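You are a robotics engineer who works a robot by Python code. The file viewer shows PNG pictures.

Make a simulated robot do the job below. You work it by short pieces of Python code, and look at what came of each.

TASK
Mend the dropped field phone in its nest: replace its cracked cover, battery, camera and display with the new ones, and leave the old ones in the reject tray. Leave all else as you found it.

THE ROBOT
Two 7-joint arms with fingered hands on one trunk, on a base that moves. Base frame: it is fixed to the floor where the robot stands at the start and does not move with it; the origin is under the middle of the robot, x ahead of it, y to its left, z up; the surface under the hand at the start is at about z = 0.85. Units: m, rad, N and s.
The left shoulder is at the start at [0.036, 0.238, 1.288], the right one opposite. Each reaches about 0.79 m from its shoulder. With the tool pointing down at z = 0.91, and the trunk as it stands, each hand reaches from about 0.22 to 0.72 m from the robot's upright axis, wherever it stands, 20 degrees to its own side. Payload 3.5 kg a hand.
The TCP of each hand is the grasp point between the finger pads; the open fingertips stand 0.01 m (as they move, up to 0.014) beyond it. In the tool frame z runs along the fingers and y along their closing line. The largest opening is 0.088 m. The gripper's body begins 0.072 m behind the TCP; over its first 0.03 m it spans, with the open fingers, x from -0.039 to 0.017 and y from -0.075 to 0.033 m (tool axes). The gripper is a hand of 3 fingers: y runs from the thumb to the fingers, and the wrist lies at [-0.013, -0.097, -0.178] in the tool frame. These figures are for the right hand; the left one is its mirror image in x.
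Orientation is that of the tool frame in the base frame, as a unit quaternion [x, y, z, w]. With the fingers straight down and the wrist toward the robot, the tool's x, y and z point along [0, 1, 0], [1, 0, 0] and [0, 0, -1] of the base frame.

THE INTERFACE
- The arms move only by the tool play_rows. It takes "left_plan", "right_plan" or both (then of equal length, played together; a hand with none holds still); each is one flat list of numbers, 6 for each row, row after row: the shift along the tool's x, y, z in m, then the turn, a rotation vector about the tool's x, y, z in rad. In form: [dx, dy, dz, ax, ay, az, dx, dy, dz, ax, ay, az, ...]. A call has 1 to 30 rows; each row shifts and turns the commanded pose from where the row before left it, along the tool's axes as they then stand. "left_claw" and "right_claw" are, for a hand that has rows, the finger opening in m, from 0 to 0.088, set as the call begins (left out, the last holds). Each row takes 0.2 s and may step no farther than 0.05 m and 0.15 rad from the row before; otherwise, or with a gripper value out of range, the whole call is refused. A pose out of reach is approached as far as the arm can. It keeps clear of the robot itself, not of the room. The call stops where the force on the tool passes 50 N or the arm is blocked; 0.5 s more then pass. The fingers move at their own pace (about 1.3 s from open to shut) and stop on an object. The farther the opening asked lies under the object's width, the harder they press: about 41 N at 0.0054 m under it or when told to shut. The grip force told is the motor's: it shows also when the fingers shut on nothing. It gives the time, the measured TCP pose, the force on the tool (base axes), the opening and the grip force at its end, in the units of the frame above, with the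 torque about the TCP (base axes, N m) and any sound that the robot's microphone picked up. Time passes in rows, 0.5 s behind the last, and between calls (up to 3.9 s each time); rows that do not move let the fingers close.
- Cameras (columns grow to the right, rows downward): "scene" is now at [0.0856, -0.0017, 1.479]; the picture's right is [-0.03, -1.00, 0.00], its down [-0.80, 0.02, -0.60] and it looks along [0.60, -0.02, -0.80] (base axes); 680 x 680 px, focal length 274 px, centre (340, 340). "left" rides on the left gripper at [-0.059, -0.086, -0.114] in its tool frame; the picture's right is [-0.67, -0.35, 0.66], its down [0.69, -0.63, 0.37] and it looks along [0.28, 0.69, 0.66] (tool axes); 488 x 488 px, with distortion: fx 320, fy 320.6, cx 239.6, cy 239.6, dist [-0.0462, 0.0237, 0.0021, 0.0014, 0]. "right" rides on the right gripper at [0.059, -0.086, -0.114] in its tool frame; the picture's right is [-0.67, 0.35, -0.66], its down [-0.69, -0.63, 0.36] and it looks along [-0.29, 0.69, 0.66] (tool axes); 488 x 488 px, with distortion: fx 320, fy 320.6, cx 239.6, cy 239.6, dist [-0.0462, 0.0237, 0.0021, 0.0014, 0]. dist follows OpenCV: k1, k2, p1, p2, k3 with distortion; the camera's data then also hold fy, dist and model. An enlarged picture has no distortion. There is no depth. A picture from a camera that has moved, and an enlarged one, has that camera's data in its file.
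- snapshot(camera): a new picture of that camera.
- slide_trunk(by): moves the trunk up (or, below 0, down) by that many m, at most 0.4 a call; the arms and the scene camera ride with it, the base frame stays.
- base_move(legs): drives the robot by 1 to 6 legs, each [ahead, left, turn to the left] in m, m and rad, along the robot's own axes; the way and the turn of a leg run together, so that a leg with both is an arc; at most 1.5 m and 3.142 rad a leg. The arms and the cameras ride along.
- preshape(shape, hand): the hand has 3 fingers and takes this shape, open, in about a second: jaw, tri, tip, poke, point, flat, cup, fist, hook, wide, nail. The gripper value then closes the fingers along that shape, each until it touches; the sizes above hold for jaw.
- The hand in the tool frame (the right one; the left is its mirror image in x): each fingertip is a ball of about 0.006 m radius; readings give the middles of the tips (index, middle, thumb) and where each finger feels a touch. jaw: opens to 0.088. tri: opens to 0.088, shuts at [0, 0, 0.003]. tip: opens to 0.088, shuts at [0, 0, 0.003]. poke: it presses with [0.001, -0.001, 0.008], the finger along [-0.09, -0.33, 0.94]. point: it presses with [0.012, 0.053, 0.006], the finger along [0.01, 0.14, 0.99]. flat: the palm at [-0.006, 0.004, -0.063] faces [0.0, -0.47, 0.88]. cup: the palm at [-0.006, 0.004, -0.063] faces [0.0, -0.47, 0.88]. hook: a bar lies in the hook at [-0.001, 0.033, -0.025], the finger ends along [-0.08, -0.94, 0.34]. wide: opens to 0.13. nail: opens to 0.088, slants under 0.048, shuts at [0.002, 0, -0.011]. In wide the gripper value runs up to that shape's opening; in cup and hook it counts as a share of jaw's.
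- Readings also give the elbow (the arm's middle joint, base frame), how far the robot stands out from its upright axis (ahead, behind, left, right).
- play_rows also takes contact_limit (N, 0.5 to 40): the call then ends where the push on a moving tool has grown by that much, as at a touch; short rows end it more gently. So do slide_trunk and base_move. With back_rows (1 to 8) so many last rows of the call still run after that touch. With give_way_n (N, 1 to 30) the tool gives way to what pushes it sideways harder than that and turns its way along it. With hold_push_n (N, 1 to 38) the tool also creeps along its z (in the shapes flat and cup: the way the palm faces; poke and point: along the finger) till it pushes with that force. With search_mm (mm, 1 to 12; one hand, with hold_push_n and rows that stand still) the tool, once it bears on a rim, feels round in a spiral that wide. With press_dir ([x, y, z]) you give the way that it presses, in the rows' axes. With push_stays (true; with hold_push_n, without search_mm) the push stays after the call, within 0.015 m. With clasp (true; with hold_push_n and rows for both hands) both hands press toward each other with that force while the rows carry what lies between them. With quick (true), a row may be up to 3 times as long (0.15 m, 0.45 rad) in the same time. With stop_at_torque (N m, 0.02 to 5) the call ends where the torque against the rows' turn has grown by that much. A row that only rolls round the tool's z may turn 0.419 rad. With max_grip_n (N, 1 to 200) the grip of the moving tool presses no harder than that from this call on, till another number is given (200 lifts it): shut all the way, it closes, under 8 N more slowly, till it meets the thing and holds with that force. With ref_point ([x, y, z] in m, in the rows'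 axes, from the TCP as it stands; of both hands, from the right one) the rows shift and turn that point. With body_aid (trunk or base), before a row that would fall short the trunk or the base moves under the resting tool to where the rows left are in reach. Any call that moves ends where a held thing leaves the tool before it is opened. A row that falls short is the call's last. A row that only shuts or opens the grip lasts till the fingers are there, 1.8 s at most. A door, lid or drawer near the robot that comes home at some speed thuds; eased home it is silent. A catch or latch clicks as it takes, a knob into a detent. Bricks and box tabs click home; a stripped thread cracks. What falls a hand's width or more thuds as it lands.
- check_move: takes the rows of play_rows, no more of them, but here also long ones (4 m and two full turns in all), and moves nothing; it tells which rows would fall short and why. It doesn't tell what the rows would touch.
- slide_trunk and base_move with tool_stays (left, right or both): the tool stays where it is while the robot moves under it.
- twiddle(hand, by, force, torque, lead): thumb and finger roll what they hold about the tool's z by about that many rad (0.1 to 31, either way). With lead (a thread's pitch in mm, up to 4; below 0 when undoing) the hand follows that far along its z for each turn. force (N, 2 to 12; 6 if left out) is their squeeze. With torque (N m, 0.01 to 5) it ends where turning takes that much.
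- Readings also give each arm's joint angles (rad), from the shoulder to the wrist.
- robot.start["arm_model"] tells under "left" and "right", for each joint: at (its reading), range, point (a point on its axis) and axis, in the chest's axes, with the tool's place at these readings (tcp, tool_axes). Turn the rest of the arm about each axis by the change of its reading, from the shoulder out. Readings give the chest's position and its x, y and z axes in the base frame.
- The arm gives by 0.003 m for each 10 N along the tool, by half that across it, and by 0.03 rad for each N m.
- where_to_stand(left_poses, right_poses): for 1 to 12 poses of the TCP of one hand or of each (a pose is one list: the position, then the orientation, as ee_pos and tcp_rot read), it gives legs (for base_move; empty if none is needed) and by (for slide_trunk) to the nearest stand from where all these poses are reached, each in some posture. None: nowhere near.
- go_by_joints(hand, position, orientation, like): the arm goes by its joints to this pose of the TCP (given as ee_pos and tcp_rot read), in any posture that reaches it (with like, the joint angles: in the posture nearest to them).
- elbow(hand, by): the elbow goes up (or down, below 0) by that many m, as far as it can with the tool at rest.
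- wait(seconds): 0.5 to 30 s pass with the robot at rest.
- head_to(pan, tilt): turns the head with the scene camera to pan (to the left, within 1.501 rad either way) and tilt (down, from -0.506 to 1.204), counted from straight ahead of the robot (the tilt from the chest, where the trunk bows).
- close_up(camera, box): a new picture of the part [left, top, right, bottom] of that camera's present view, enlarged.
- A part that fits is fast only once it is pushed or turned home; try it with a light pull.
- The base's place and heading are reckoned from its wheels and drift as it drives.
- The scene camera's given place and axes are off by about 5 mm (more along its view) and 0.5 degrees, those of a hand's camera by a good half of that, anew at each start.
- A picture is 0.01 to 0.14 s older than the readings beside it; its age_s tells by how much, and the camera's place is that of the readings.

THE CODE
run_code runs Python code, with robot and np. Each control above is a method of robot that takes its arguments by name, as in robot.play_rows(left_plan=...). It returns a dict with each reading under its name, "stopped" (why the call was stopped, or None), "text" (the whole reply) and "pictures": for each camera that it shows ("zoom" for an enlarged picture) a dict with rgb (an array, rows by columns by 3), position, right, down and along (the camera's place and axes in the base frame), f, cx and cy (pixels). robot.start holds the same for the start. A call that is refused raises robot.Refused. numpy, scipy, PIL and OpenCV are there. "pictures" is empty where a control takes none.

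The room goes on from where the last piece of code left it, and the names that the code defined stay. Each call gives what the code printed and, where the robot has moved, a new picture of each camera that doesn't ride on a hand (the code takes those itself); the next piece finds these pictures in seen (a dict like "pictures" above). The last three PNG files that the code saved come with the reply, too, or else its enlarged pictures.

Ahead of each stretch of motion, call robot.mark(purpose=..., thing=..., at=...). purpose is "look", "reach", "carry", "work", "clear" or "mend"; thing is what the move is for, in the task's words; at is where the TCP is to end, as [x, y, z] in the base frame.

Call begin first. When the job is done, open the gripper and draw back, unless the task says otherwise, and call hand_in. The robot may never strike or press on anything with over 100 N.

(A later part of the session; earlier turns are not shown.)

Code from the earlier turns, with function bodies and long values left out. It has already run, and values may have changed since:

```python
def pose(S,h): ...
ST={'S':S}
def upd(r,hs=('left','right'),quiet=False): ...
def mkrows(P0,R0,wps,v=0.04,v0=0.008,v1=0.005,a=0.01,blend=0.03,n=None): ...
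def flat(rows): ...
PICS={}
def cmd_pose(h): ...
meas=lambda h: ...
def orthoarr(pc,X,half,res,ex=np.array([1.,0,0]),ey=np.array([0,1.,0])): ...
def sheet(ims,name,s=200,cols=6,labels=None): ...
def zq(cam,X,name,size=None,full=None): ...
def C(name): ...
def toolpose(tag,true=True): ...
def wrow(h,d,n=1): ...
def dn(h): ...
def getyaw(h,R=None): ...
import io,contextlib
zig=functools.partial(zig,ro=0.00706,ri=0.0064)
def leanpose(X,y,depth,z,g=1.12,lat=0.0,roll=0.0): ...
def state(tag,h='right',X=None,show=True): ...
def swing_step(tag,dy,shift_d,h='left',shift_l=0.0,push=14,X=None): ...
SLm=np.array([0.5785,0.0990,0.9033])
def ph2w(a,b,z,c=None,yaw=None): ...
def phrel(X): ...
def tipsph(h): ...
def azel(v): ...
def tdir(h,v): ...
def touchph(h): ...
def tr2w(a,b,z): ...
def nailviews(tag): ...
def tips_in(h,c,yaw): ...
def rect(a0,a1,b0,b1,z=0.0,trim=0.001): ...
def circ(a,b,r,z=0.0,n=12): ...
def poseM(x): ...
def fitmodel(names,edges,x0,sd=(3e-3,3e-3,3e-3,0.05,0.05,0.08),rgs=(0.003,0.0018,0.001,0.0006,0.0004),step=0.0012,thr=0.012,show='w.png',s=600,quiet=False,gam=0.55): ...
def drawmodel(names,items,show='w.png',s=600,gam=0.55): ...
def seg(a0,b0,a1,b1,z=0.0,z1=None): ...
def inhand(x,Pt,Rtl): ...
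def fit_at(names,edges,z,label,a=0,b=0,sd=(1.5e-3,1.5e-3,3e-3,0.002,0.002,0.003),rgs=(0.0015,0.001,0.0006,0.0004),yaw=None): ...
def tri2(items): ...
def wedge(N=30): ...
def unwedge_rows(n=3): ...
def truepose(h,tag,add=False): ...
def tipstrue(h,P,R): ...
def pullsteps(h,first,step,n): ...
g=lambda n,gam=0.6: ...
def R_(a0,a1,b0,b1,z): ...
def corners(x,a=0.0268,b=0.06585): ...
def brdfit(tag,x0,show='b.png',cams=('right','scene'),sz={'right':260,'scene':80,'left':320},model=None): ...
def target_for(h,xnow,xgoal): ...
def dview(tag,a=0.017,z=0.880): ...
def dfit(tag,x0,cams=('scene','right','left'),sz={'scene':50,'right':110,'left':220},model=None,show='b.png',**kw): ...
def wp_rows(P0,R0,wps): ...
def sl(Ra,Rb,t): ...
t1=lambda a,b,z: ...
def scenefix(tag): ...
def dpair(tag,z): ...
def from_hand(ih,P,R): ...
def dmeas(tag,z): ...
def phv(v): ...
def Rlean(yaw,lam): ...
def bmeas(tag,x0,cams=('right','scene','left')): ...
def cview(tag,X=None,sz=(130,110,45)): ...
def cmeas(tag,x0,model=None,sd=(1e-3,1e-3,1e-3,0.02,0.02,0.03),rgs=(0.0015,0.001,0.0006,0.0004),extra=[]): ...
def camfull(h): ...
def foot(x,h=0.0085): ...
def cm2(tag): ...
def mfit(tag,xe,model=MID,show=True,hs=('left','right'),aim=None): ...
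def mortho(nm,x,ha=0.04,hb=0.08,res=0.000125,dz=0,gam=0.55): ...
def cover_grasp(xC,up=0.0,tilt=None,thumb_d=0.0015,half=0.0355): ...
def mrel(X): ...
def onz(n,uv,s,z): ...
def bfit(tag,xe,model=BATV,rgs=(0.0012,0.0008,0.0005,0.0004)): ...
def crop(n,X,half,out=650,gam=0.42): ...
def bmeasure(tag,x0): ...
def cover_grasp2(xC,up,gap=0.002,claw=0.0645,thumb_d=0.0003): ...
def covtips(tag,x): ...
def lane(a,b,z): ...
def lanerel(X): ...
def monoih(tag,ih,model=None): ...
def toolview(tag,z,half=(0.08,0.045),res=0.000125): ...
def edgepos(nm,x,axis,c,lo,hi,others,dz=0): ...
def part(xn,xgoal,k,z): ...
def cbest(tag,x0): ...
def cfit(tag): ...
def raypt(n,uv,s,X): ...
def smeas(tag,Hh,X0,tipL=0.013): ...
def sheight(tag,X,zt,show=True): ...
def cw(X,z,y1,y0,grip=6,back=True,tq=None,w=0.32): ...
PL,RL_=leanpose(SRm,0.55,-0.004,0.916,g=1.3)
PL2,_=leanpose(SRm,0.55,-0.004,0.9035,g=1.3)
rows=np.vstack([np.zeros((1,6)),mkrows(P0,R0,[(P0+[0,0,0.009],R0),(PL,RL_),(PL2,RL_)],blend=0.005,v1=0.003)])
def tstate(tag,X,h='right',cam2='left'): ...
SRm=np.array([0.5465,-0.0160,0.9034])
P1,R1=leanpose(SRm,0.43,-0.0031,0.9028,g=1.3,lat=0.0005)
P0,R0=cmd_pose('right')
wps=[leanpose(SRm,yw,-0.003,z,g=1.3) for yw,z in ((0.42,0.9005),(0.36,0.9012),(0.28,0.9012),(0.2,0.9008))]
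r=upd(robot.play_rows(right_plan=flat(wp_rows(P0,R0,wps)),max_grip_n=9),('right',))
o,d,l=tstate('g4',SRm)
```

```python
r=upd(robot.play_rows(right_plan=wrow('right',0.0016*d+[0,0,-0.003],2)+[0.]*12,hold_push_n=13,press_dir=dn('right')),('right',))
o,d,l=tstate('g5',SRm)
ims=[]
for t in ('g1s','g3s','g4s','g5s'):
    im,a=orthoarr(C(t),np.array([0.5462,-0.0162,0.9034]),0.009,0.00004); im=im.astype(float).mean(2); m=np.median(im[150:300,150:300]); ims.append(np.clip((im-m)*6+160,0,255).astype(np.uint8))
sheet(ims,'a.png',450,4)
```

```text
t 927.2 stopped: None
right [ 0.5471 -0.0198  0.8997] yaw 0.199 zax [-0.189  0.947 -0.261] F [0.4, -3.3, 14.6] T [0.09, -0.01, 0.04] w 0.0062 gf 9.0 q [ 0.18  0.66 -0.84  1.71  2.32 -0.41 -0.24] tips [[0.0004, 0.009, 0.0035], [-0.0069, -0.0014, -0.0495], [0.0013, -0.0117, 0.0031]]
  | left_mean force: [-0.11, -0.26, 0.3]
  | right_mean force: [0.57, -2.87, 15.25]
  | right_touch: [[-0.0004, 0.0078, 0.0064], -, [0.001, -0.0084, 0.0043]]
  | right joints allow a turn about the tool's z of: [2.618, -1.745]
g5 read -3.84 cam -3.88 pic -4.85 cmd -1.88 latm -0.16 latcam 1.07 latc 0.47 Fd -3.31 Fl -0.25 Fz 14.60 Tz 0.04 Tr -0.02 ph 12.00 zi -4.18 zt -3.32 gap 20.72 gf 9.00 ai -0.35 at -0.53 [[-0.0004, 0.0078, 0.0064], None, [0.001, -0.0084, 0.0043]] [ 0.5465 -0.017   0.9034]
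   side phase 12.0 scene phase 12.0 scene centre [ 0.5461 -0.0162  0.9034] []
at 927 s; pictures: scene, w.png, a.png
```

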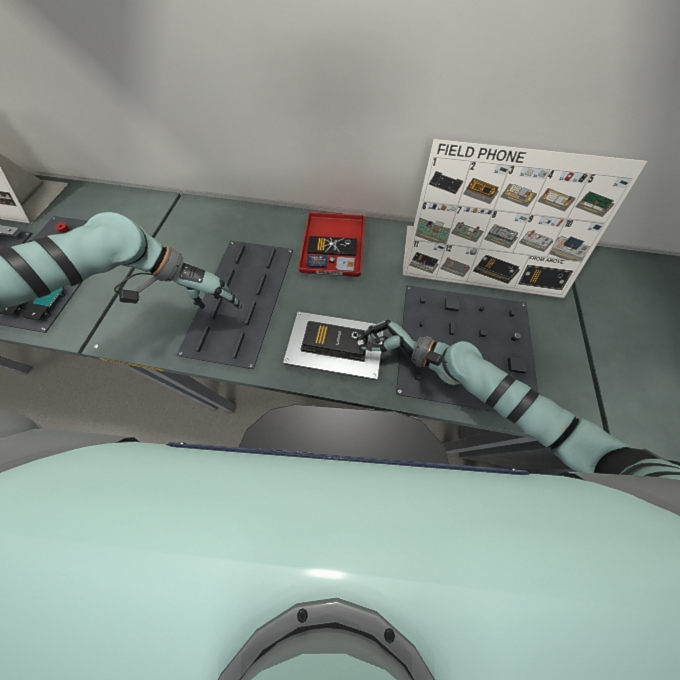

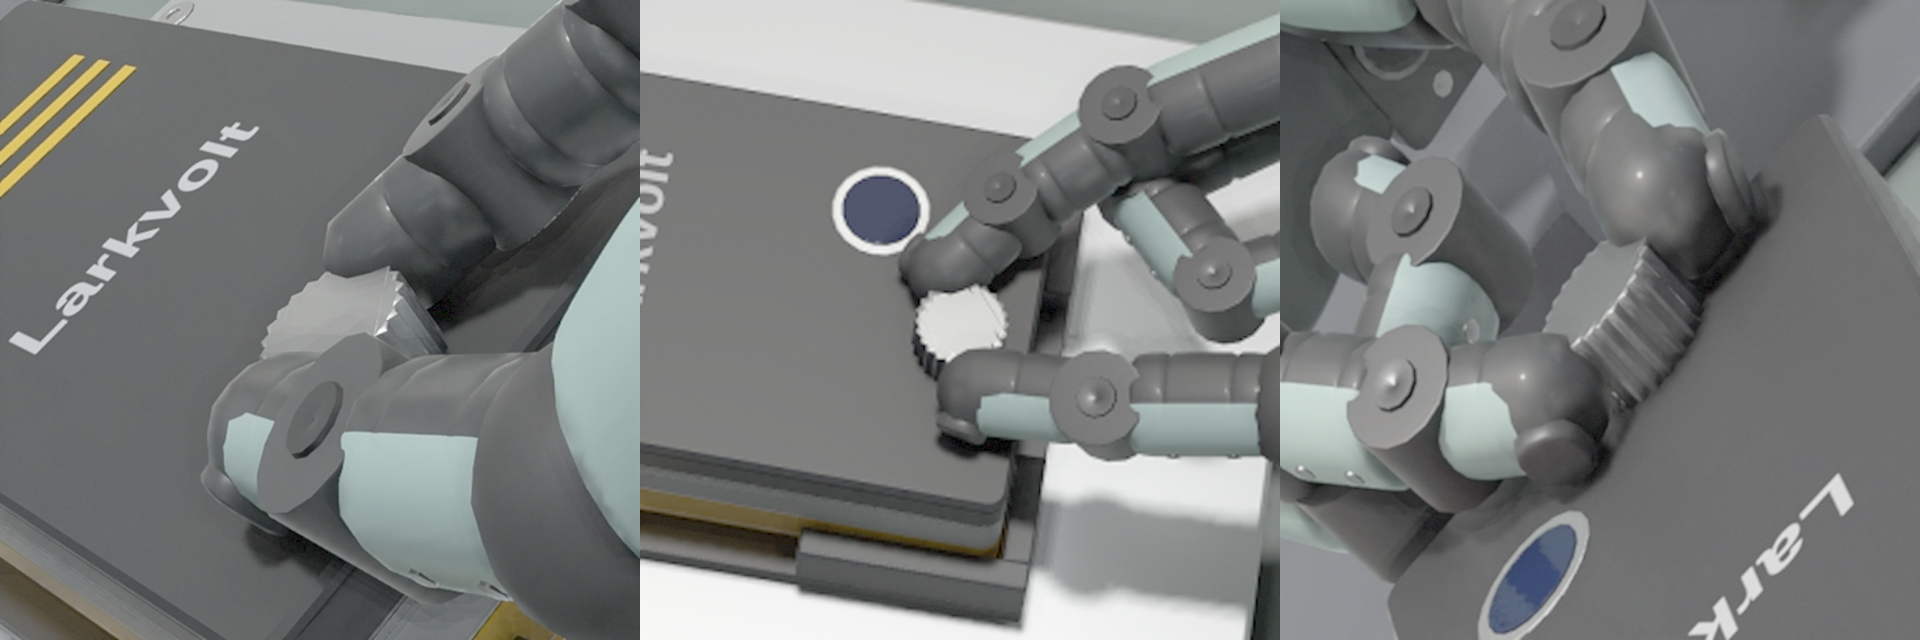

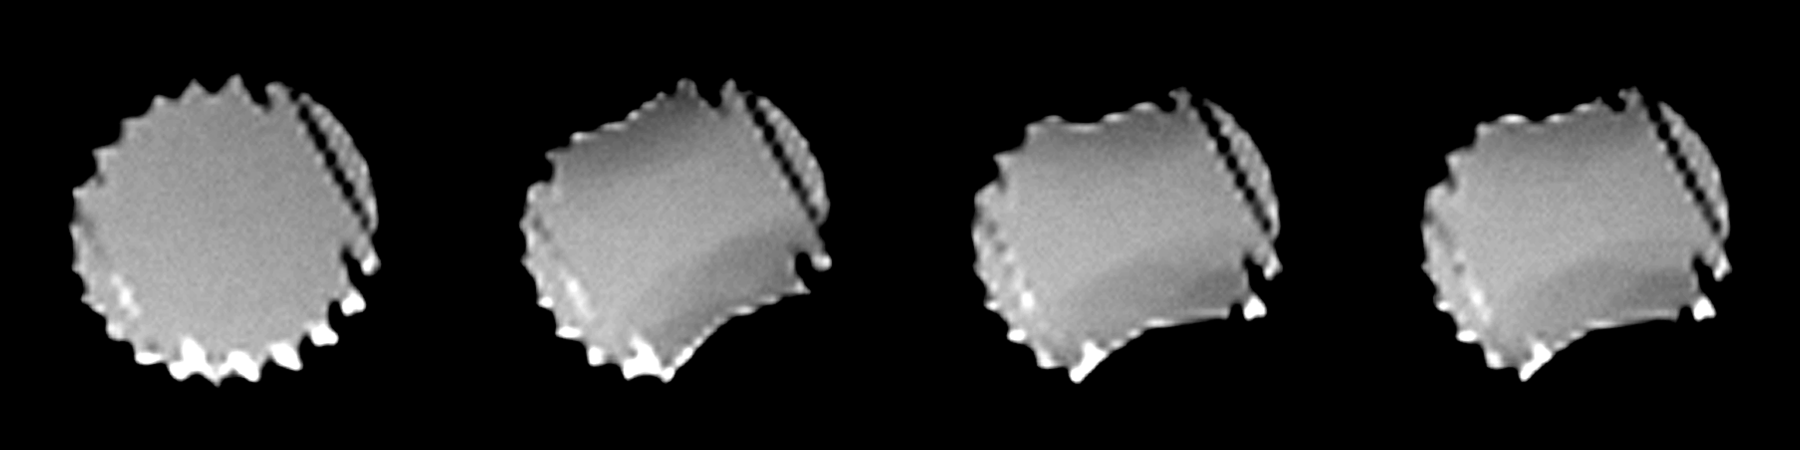

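```python
import inspect
print(ST['S']['text'][:2500])
o,d,l=tstate('u0',SRm)
print(getyaw('right'),cmd_pose('right')[0],meas('right')[0])
import linecache
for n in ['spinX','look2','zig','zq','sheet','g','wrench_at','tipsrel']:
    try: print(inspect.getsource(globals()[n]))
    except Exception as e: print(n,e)
```

```text
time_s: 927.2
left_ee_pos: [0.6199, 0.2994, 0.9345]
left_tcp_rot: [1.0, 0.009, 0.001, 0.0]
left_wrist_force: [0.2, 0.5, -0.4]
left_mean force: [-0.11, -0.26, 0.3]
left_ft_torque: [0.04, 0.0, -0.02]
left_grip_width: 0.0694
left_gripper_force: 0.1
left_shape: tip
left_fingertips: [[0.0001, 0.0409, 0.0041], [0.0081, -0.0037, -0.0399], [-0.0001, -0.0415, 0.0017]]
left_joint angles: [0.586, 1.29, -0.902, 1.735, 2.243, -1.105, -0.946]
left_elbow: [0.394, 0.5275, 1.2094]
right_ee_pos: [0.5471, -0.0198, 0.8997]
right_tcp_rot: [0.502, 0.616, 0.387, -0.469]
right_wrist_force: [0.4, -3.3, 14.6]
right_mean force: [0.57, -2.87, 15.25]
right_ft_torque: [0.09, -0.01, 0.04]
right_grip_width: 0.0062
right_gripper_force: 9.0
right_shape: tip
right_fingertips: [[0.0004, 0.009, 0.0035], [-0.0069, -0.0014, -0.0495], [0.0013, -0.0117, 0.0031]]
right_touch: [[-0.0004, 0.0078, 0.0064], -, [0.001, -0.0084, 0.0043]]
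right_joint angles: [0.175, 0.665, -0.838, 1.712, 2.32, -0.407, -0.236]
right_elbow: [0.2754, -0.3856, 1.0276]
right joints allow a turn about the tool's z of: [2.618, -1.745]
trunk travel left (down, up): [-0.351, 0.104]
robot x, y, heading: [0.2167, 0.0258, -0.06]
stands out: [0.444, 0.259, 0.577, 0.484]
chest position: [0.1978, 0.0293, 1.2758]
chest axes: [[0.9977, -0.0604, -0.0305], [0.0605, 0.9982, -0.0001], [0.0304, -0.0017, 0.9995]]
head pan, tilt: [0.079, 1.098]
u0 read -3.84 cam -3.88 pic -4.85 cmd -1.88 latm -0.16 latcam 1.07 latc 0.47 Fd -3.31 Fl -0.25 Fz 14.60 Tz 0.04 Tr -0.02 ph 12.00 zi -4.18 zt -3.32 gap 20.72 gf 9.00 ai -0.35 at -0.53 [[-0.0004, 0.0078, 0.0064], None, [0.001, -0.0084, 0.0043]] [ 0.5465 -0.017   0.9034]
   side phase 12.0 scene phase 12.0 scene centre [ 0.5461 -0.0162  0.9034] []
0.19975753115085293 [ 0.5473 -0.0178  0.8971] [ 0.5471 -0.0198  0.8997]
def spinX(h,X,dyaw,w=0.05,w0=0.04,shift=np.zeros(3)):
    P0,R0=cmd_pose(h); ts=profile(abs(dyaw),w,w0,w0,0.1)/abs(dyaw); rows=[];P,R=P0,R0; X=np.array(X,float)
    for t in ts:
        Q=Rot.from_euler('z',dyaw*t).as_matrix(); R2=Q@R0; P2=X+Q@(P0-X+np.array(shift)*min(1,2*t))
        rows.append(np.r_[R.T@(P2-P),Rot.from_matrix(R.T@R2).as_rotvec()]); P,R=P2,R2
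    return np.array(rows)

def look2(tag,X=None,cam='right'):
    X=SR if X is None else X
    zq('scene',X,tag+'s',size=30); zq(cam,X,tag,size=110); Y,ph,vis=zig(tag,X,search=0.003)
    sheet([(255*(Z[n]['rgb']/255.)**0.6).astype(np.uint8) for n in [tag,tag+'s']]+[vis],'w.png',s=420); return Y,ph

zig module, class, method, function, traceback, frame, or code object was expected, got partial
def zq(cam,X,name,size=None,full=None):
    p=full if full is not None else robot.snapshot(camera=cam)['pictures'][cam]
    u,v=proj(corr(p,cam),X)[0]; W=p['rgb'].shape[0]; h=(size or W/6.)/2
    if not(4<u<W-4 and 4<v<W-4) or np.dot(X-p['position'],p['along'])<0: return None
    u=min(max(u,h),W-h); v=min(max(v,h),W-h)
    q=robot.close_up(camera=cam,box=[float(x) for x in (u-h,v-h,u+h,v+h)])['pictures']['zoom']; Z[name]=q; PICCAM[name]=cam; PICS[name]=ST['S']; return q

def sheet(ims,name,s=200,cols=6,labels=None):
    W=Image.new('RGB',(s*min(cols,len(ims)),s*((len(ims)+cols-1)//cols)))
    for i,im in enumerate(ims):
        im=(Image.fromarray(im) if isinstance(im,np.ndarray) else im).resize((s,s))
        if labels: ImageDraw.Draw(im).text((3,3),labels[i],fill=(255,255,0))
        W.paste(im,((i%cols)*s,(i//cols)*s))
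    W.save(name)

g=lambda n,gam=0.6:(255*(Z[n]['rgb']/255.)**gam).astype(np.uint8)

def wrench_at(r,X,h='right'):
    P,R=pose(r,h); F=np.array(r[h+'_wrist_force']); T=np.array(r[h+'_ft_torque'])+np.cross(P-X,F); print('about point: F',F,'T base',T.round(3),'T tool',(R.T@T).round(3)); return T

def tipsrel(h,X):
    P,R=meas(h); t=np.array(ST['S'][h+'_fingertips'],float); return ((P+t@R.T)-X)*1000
at 927 s; pictures: scene, w.png
```

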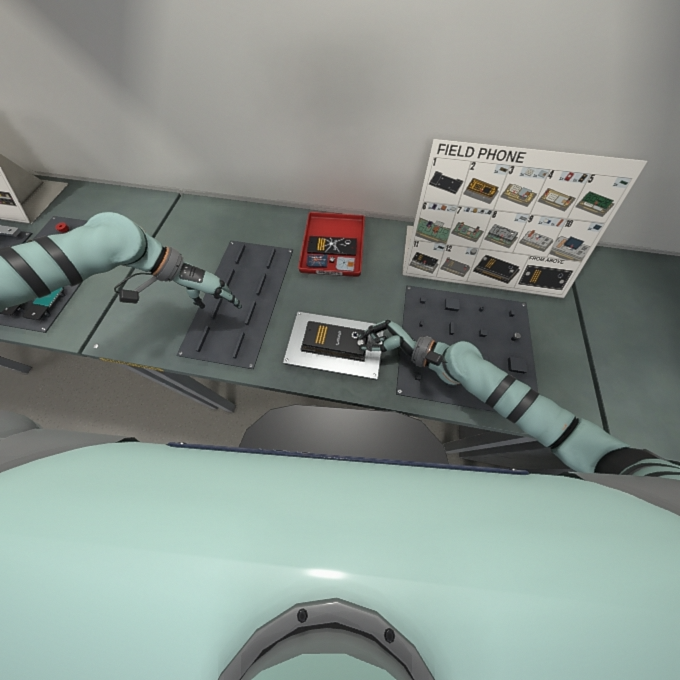

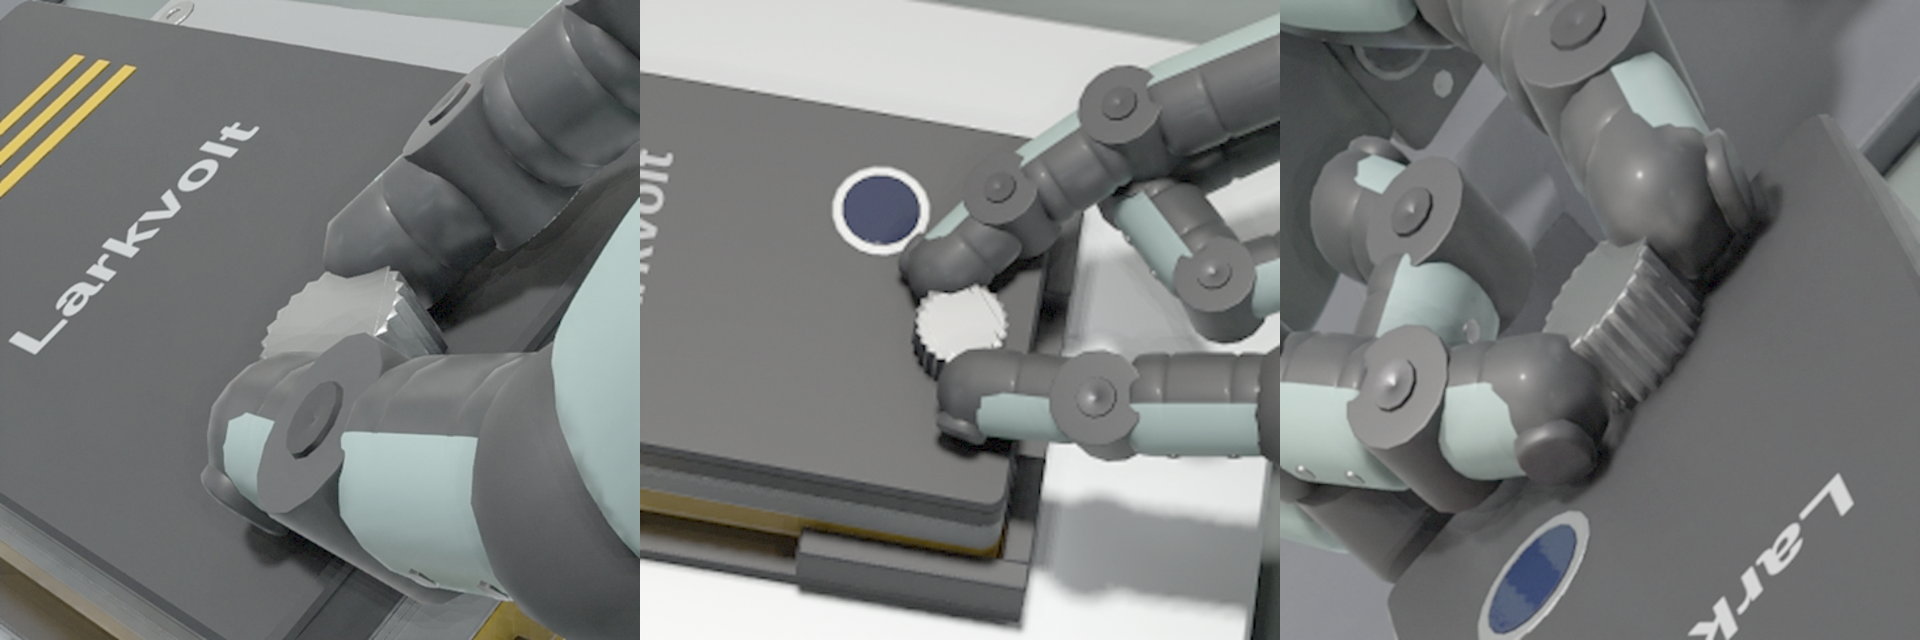

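```python
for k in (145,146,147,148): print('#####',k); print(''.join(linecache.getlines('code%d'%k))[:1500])
for t in ['M2','M3','M4','M5','M6','M7','M8','M9','M10']:
    if t in PICS:
        S=PICS[t]; P,R=pose(S,'left'); d=R[:,2].copy(); d[2]=0; d/=np.linalg.norm(d); l=np.cross(d,[0,0,1.]); F=np.array(S['left_wrist_force']); T=np.array(S['left_ft_torque'])+np.cross(P-SLm,F)
        with contextlib.redirect_stdout(io.StringIO()): Y,ph,_=zig(t,SLm,search=0.003)
        print(t,'yaw %.2f'%np.arctan2(R[1,1],R[0,1]),'depth read %.1f cam %.1f'%((P-SLm)@d*1e3,(toolpose(t)[0]-Y)@d*1e3),'z %.4f'%P[2],'Fd %.1f Fl %.1f Fz %.1f Tz %.3f'%(F@d,F@l,F[2],T[2]),'ph',ph,S['left_fingertips'][0],S['left_fingertips'][2],S['left_gripper_force'])
```

```text
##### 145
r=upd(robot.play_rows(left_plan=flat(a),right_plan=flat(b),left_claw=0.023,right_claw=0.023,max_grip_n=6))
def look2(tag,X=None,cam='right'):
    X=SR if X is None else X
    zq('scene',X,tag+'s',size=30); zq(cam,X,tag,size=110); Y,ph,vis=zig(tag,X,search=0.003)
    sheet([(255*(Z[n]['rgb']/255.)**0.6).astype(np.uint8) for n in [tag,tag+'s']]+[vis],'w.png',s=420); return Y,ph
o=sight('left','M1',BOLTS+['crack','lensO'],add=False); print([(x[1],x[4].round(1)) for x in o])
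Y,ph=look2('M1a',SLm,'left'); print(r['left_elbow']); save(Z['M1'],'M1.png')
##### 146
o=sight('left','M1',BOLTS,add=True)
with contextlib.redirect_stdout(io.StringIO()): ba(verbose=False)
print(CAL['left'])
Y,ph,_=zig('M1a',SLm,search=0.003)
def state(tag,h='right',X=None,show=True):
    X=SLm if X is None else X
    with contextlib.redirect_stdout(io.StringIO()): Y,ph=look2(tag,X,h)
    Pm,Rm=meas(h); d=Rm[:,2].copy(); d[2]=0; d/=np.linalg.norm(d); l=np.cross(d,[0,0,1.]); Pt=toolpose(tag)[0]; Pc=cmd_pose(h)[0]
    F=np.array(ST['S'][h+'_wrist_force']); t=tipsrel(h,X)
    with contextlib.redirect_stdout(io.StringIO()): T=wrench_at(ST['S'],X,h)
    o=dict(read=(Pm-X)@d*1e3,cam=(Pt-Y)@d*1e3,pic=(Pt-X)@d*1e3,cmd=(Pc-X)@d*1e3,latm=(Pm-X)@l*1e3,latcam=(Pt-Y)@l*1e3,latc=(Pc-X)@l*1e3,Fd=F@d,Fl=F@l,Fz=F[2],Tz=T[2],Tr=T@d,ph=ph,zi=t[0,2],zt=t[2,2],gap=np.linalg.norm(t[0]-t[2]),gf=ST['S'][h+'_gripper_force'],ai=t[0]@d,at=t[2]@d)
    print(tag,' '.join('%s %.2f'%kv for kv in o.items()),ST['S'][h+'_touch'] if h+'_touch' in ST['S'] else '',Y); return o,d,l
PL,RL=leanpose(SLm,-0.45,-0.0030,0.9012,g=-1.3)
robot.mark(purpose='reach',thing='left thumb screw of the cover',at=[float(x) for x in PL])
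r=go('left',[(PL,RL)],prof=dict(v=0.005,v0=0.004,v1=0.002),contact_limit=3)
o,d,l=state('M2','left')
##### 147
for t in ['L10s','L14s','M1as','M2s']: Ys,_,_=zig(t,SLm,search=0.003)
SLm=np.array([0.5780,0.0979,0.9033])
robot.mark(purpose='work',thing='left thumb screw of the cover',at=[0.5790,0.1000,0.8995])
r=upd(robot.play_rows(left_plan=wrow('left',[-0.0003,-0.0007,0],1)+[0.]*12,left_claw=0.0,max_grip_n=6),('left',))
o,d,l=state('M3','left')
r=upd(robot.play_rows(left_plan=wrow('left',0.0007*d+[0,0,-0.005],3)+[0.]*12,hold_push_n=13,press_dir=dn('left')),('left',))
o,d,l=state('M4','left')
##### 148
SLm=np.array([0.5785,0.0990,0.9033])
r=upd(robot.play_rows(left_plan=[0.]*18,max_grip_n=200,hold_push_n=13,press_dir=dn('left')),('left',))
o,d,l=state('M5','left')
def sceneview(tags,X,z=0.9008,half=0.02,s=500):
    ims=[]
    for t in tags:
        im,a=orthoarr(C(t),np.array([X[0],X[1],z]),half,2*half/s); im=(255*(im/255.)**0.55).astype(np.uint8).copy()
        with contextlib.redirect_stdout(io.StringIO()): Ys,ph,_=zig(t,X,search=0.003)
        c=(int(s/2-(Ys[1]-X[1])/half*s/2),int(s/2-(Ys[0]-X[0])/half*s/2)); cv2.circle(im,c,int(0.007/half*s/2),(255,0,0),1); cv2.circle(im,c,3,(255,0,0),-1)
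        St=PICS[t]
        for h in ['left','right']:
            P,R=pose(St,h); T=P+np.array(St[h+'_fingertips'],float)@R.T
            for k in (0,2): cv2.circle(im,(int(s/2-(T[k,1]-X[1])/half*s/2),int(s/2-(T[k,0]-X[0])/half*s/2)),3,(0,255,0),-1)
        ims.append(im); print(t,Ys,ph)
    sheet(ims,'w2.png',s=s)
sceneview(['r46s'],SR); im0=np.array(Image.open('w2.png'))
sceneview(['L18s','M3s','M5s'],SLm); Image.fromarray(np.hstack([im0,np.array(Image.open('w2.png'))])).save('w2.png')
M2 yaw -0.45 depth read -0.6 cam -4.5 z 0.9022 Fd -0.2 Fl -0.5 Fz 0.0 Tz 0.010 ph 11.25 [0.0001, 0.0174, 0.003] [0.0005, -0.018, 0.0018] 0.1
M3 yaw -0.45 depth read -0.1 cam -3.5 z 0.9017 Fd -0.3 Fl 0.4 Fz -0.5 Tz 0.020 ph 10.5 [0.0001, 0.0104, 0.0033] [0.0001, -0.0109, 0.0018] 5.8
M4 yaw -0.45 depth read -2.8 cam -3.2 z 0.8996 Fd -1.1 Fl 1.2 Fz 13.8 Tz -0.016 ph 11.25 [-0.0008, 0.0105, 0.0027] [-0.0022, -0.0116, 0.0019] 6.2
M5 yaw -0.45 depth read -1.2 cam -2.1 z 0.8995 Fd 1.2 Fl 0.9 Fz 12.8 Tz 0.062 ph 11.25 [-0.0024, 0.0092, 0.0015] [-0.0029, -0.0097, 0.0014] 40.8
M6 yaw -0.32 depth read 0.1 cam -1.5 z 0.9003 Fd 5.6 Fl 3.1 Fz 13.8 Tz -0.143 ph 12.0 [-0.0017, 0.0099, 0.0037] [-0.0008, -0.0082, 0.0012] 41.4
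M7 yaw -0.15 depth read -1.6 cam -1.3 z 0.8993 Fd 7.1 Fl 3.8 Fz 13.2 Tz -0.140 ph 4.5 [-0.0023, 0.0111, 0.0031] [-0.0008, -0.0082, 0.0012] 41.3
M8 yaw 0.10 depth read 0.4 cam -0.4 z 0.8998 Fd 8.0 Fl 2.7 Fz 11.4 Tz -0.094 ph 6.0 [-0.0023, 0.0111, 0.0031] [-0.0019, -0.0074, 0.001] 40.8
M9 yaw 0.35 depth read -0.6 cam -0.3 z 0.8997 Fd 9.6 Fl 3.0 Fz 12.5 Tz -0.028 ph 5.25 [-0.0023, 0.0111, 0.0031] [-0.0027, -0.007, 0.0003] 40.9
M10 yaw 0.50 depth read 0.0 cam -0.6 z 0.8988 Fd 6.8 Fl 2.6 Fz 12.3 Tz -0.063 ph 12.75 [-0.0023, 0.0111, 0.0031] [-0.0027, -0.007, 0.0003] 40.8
at 927 s; pictures: none, as the robot has not moved
```

```python
robot.mark(purpose='work',thing='right thumb screw, tighten it clockwise',at=[0.5470,-0.0185,0.8995])
r=upd(robot.play_rows(right_plan=[0.]*18,max_grip_n=200,hold_push_n=13,press_dir=dn('right')),('right',))
o,d,l=tstate('u1',SRm)
def chord(tags,X,name='a.png'):
    ims=[]
    for t in tags:
        im,a=orthoarr(C(t+'s'),np.array(X),0.009,0.00004); im=im.astype(float).mean(2); m=np.median(im[150:300,150:300]); ims.append(np.clip((im-m)*6+160,0,255).astype(np.uint8))
    sheet(ims,name,450,4)
chord(['u0','u1'],[0.5462,-0.0162,0.9034])
```

```text
t 928.3 stopped: None
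right [ 0.5455 -0.019   0.9001] yaw 0.199 zax [-0.189  0.946 -0.264] F [-4.1, -3.2, 11.4] T [0.07, -0.09, -0.05] w 0.0072 gf 41.2 q [ 0.17  0.66 -0.84  1.71  2.32 -0.4  -0.24] tips [[0.0013, 0.0106, 0.0029], [-0.0069, -0.0014, -0.0495], [0.0012, -0.0085, 0.0013]]
  | left_mean force: [0.33, -0.05, 0.1]
  | right_mean force: [-2.32, -2.92, 11.85]
  | right_touch: [[0.0014, 0.0091, 0.0039], -, [0.0013, -0.0049, 0.0021]]
  | right joints allow a turn about the tool's z of: [2.618, -1.745]
u1 read -2.75 cam -4.70 pic -3.85 cmd -1.88 latm -1.57 latcam -3.08 latc 0.47 Fd -2.33 Fl -4.65 Fz 11.40 Tz -0.06 Tr -0.07 ph 12.75 zi -2.75 zt -2.53 gap 19.17 gf 41.20 ai 0.41 at -1.19 [[0.0014, 0.0091, 0.0039], None, [0.0013, -0.0049, 0.0021]] [ 0.5489 -0.0146  0.9034]
   side phase 12.75 scene phase 12.75 scene centre [ 0.547  -0.0159  0.9034] []
at 928 s; pictures: scene, w.png, a.png
```

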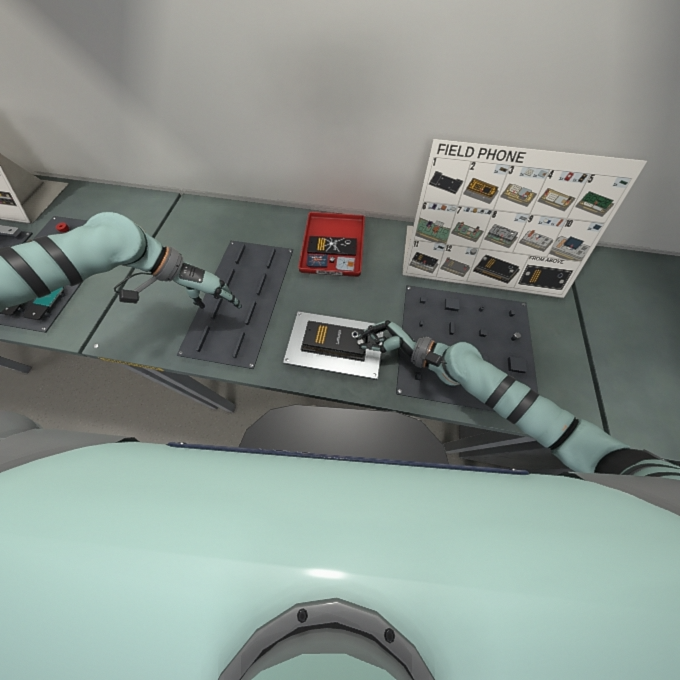

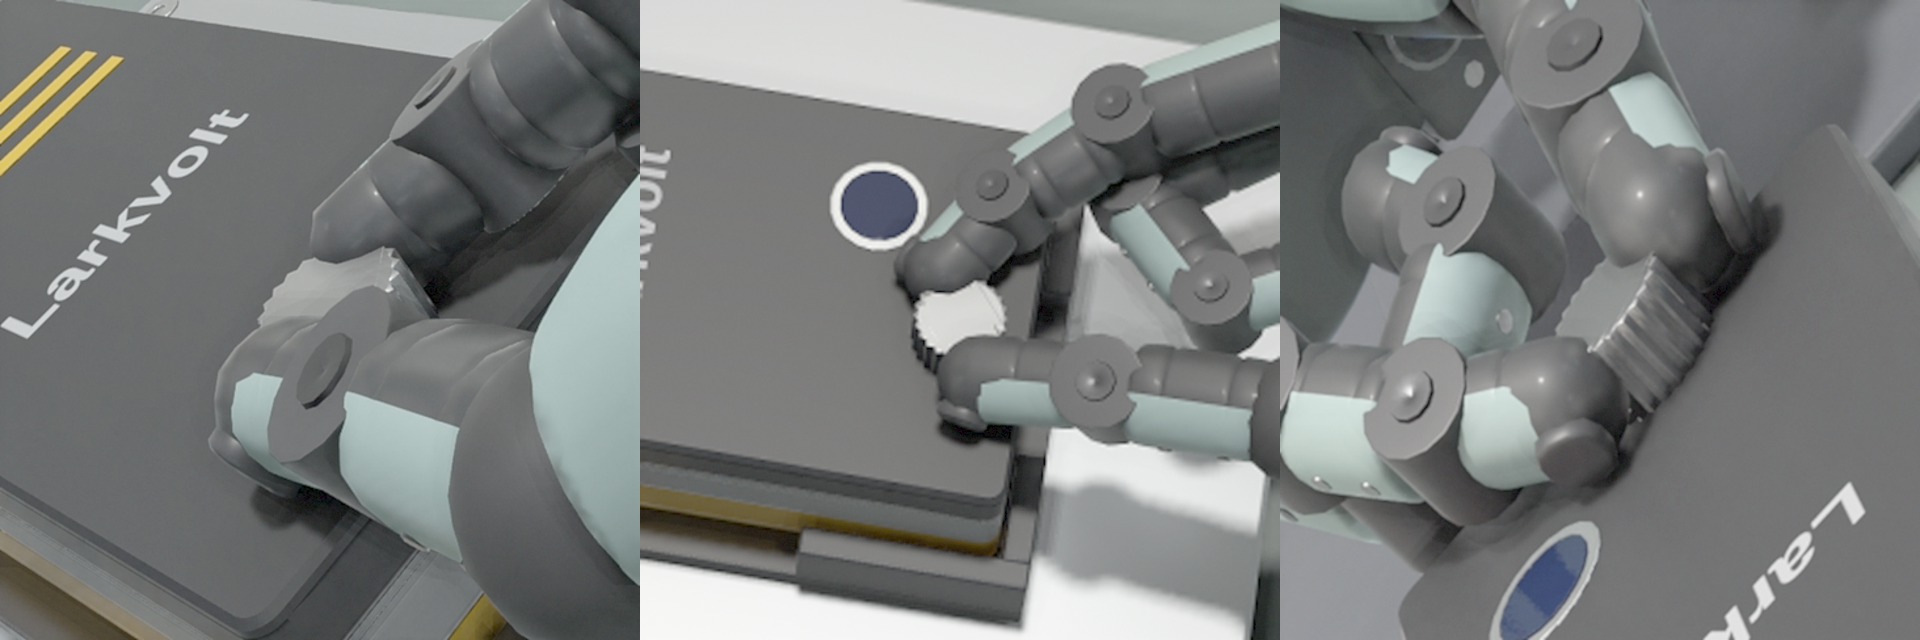

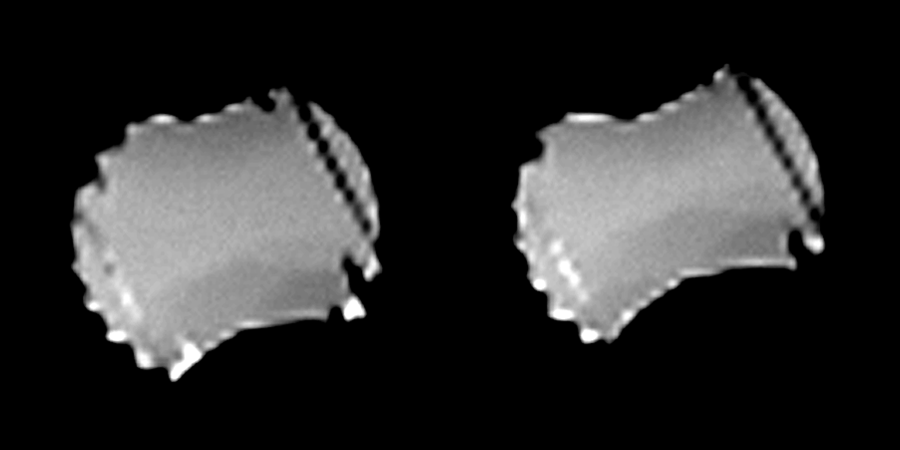

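```python
SRm=np.array([0.5468,-0.0159,0.9034])
o=swing_step('u2',-0.13,-0.5,h='right',shift_l=-0.7,push=14,X=SRm); print(ST['S']['text'].count('heard'),ST['S']['right_mean force'] if 'right_mean force' in ST['S'] else '')
o,d,l=tstate('u2',SRm); chord(['u0','u1','u2'],[0.5465,-0.0160,0.9034])
```

```text
u2 read -3.71 cam -4.44 pic -4.22 cmd -2.49 latm -2.69 latcam -4.25 latc -0.41 Fd -2.35 Fl -4.69 Fz 12.50 Tz 0.08 Tr 0.01 ph 10.50 zi -2.70 zt -1.25 gap 19.21 gf 41.10 ai 0.21 at -2.19 [[0.0006, 0.0102, 0.0035], None, [0.0011, -0.0046, 0.0021]] [ 0.5492 -0.0155  0.9034]
0 
u2 read -3.71 cam -4.49 pic -4.22 cmd -2.49 latm -2.69 latcam -4.25 latc -0.41 Fd -2.35 Fl -4.69 Fz 12.50 Tz 0.08 Tr 0.01 ph 10.50 zi -2.70 zt -1.25 gap 19.21 gf 41.10 ai 0.21 at -2.19 [[0.0006, 0.0102, 0.0035], None, [0.0011, -0.0046, 0.0021]] [ 0.5492 -0.0154  0.9034]
   side phase 10.5 scene phase 11.25 scene centre [ 0.5471 -0.016   0.9034] []
at 929 s; pictures: scene, w.png, a.png
```

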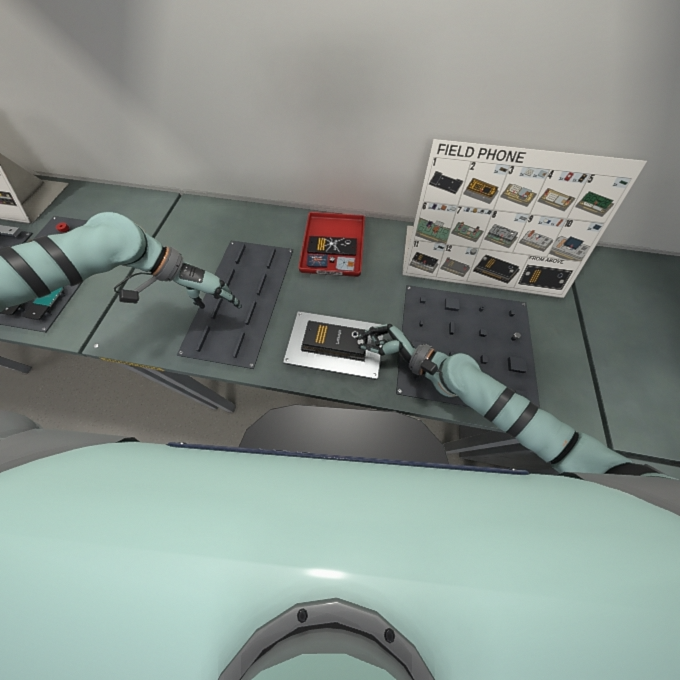

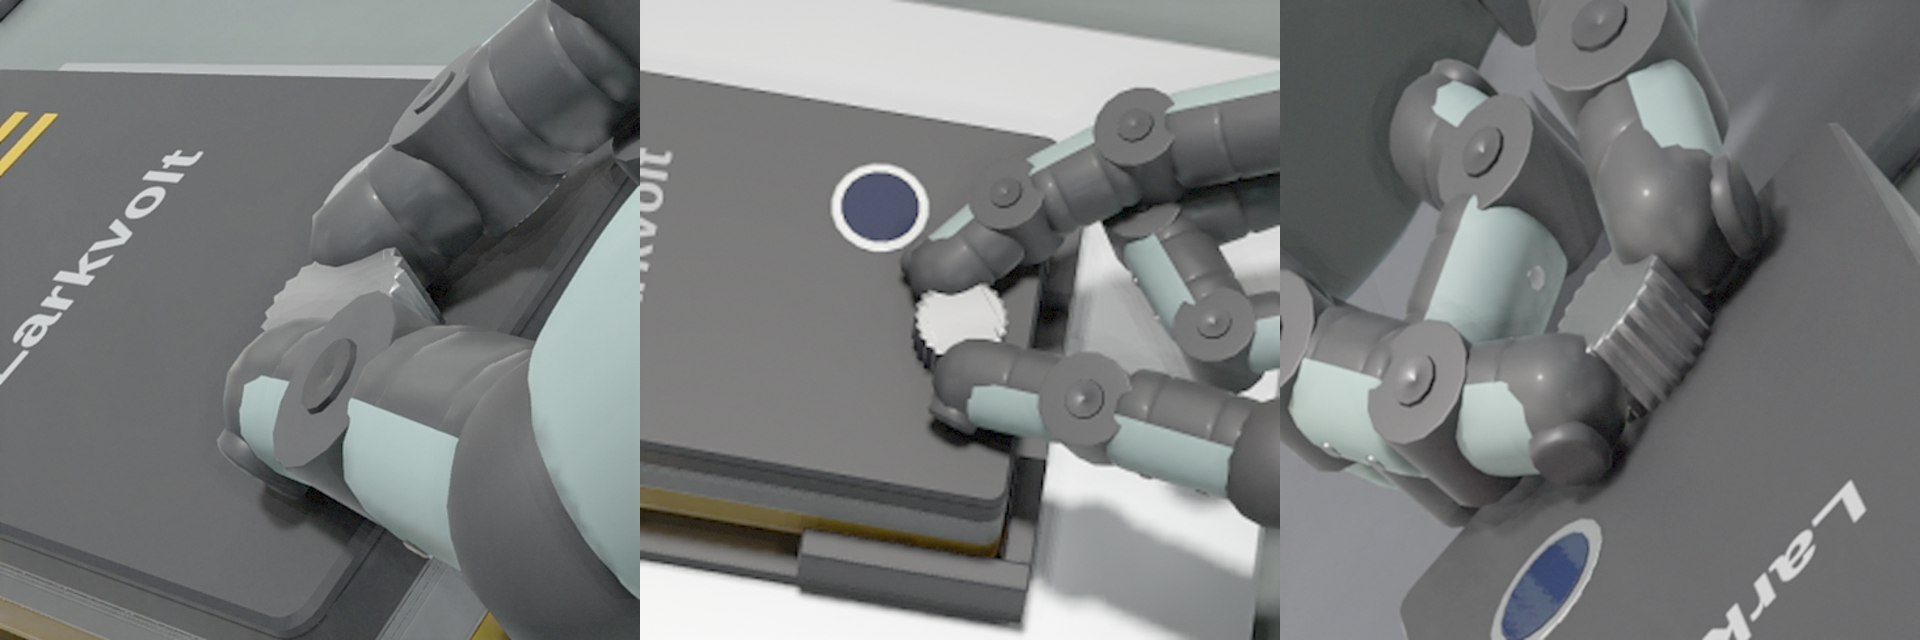

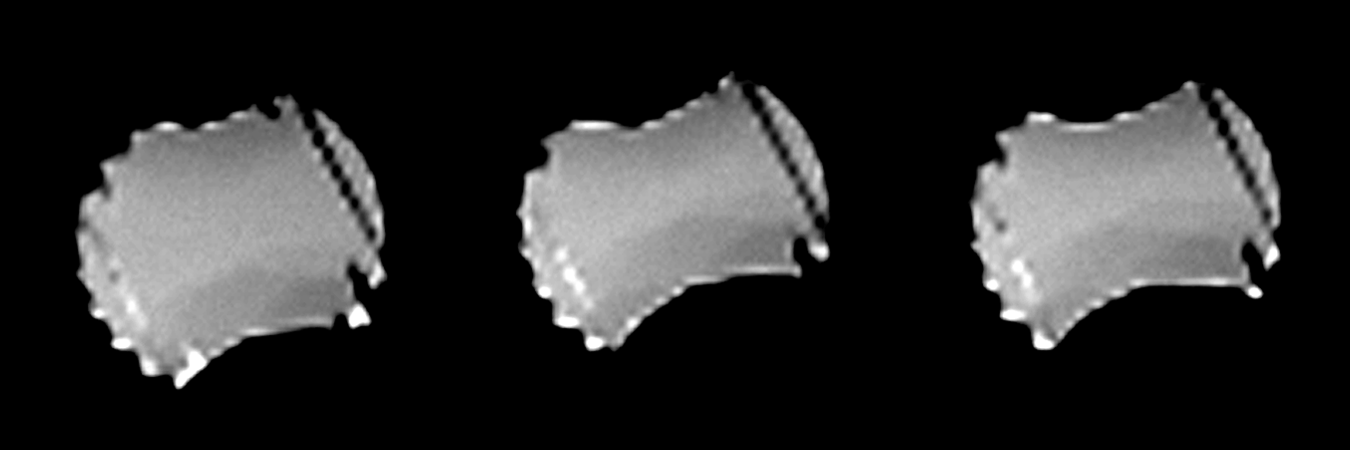

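```python
o=swing_step('u3',-0.15,0.9,h='right',shift_l=-0.9,push=15,X=SRm); print(ST['S']['text'].count('heard'))
o,d,l=tstate('u3',SRm); chord(['u1','u2','u3'],[0.5465,-0.0160,0.9034])
```

```text
u3 read -3.02 cam -2.99 pic -4.77 cmd -1.46 latm -4.19 latcam -3.37 latc -1.45 Fd -2.82 Fl -2.90 Fz 15.10 Tz 0.16 Tr 0.07 ph 4.50 zi -3.28 zt -1.83 gap 18.86 gf 40.10 ai 1.63 at -1.71 [[0.0009, 0.0104, 0.0044], None, [0.0016, -0.0035, 0.0034]] [ 0.5476 -0.0177  0.9034]
0
u3 read -3.02 cam -2.99 pic -4.77 cmd -1.46 latm -4.19 latcam -3.37 latc -1.45 Fd -2.82 Fl -2.90 Fz 15.10 Tz 0.16 Tr 0.07 ph 4.50 zi -3.28 zt -1.83 gap 18.86 gf 40.10 ai 1.63 at -1.71 [[0.0009, 0.0104, 0.0044], None, [0.0016, -0.0035, 0.0034]] [ 0.5476 -0.0177  0.9034]
   side phase 4.5 scene phase 5.25 scene centre [ 0.5469 -0.016   0.9034] []
at 930 s; pictures: scene, w.png, a.png
```

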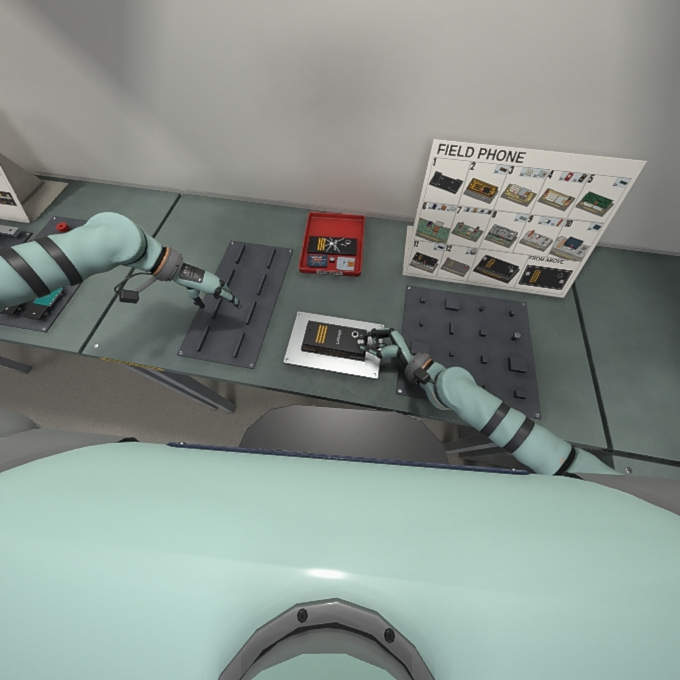

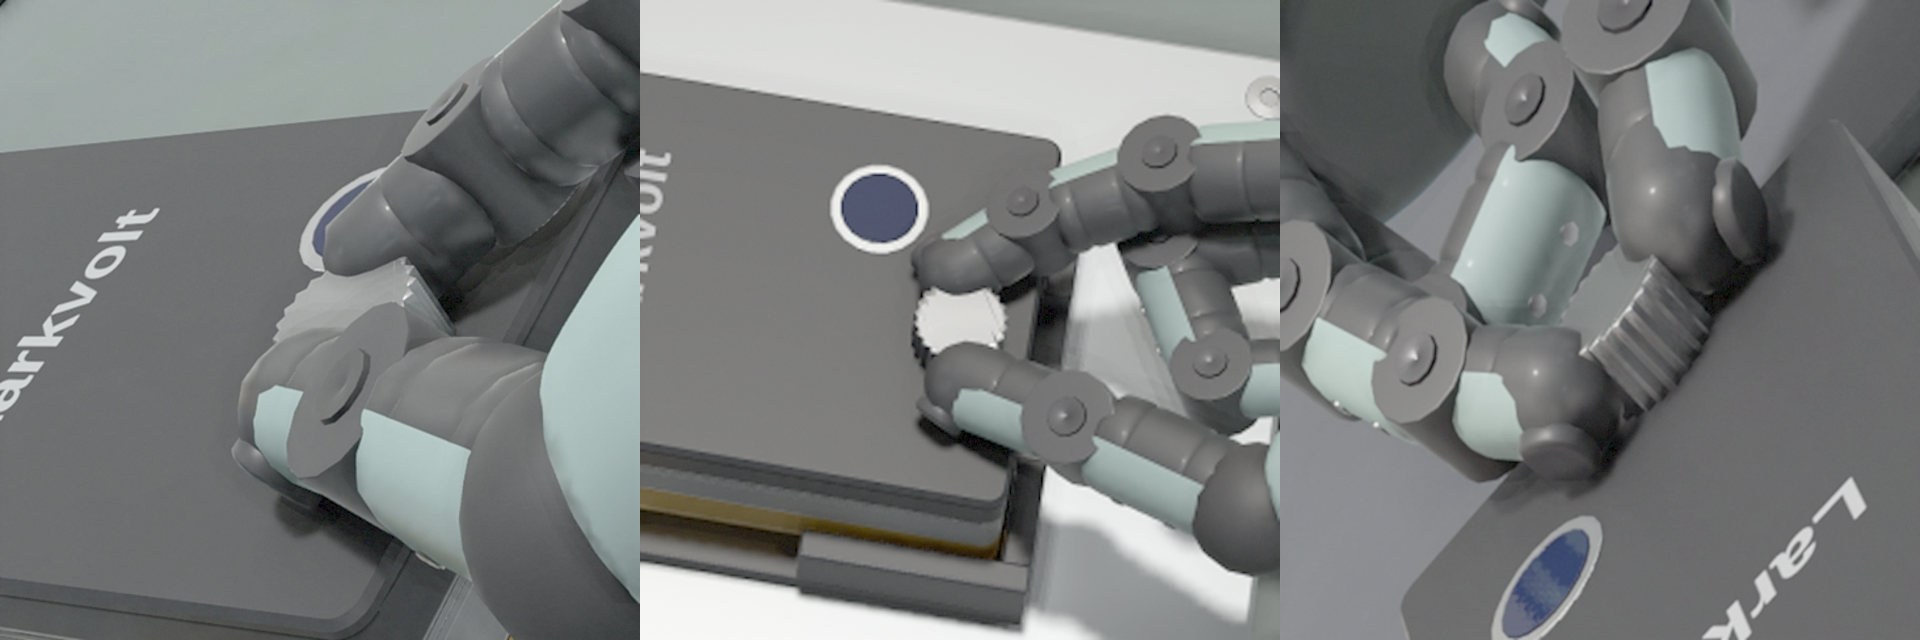

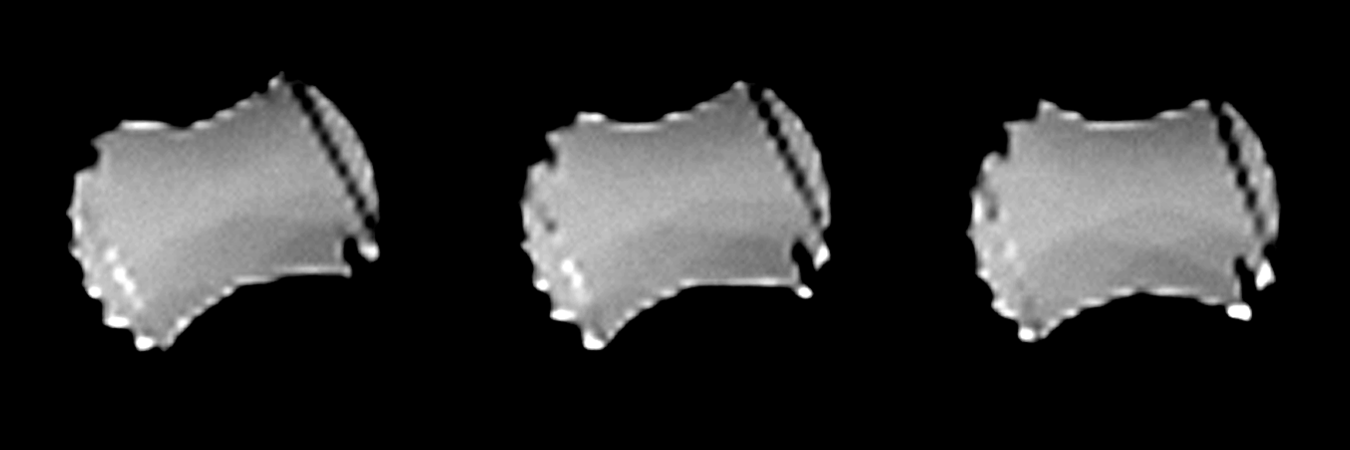

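```python
r=robot.wait(seconds=0.5) if False else None
o=swing_step('u4',-0.14,0.2,h='right',shift_l=-0.5,push=14,X=SRm); print(ST['S']['text'].count('heard'),ST['S']['right_ft_torque'],ST['S']['right_wrist_force'])
o,d,l=tstate('u4',SRm); chord(['u2','u3','u4'],[0.5465,-0.0160,0.9034])
```

```text
u4 read -1.53 cam -4.00 pic -3.19 cmd -1.14 latm -3.76 latcam -5.58 latc -2.02 Fd -1.61 Fl -2.72 Fz 15.80 Tz 0.11 Tr -0.05 ph 14.25 zi -3.12 zt -1.65 gap 20.05 gf 41.90 ai 3.18 at -0.77 [[0.0005, 0.0116, 0.0044], None, [0.0012, -0.0028, 0.0017]] [ 0.5488 -0.0155  0.9034]
0 [0.12, -0.15, 0.11] [-3.0, -1.0, 15.8]
u4 read -1.53 cam -3.95 pic -3.19 cmd -1.14 latm -3.76 latcam -5.59 latc -2.02 Fd -1.61 Fl -2.72 Fz 15.80 Tz 0.11 Tr -0.05 ph 14.25 zi -3.12 zt -1.65 gap 20.05 gf 41.90 ai 3.18 at -0.77 [[0.0005, 0.0116, 0.0044], None, [0.0012, -0.0028, 0.0017]] [ 0.5488 -0.0155  0.9034]
   side phase 14.25 scene phase 14.25 scene centre [ 0.547  -0.016   0.9034] []
at 932 s; pictures: scene, w.png, a.png
```

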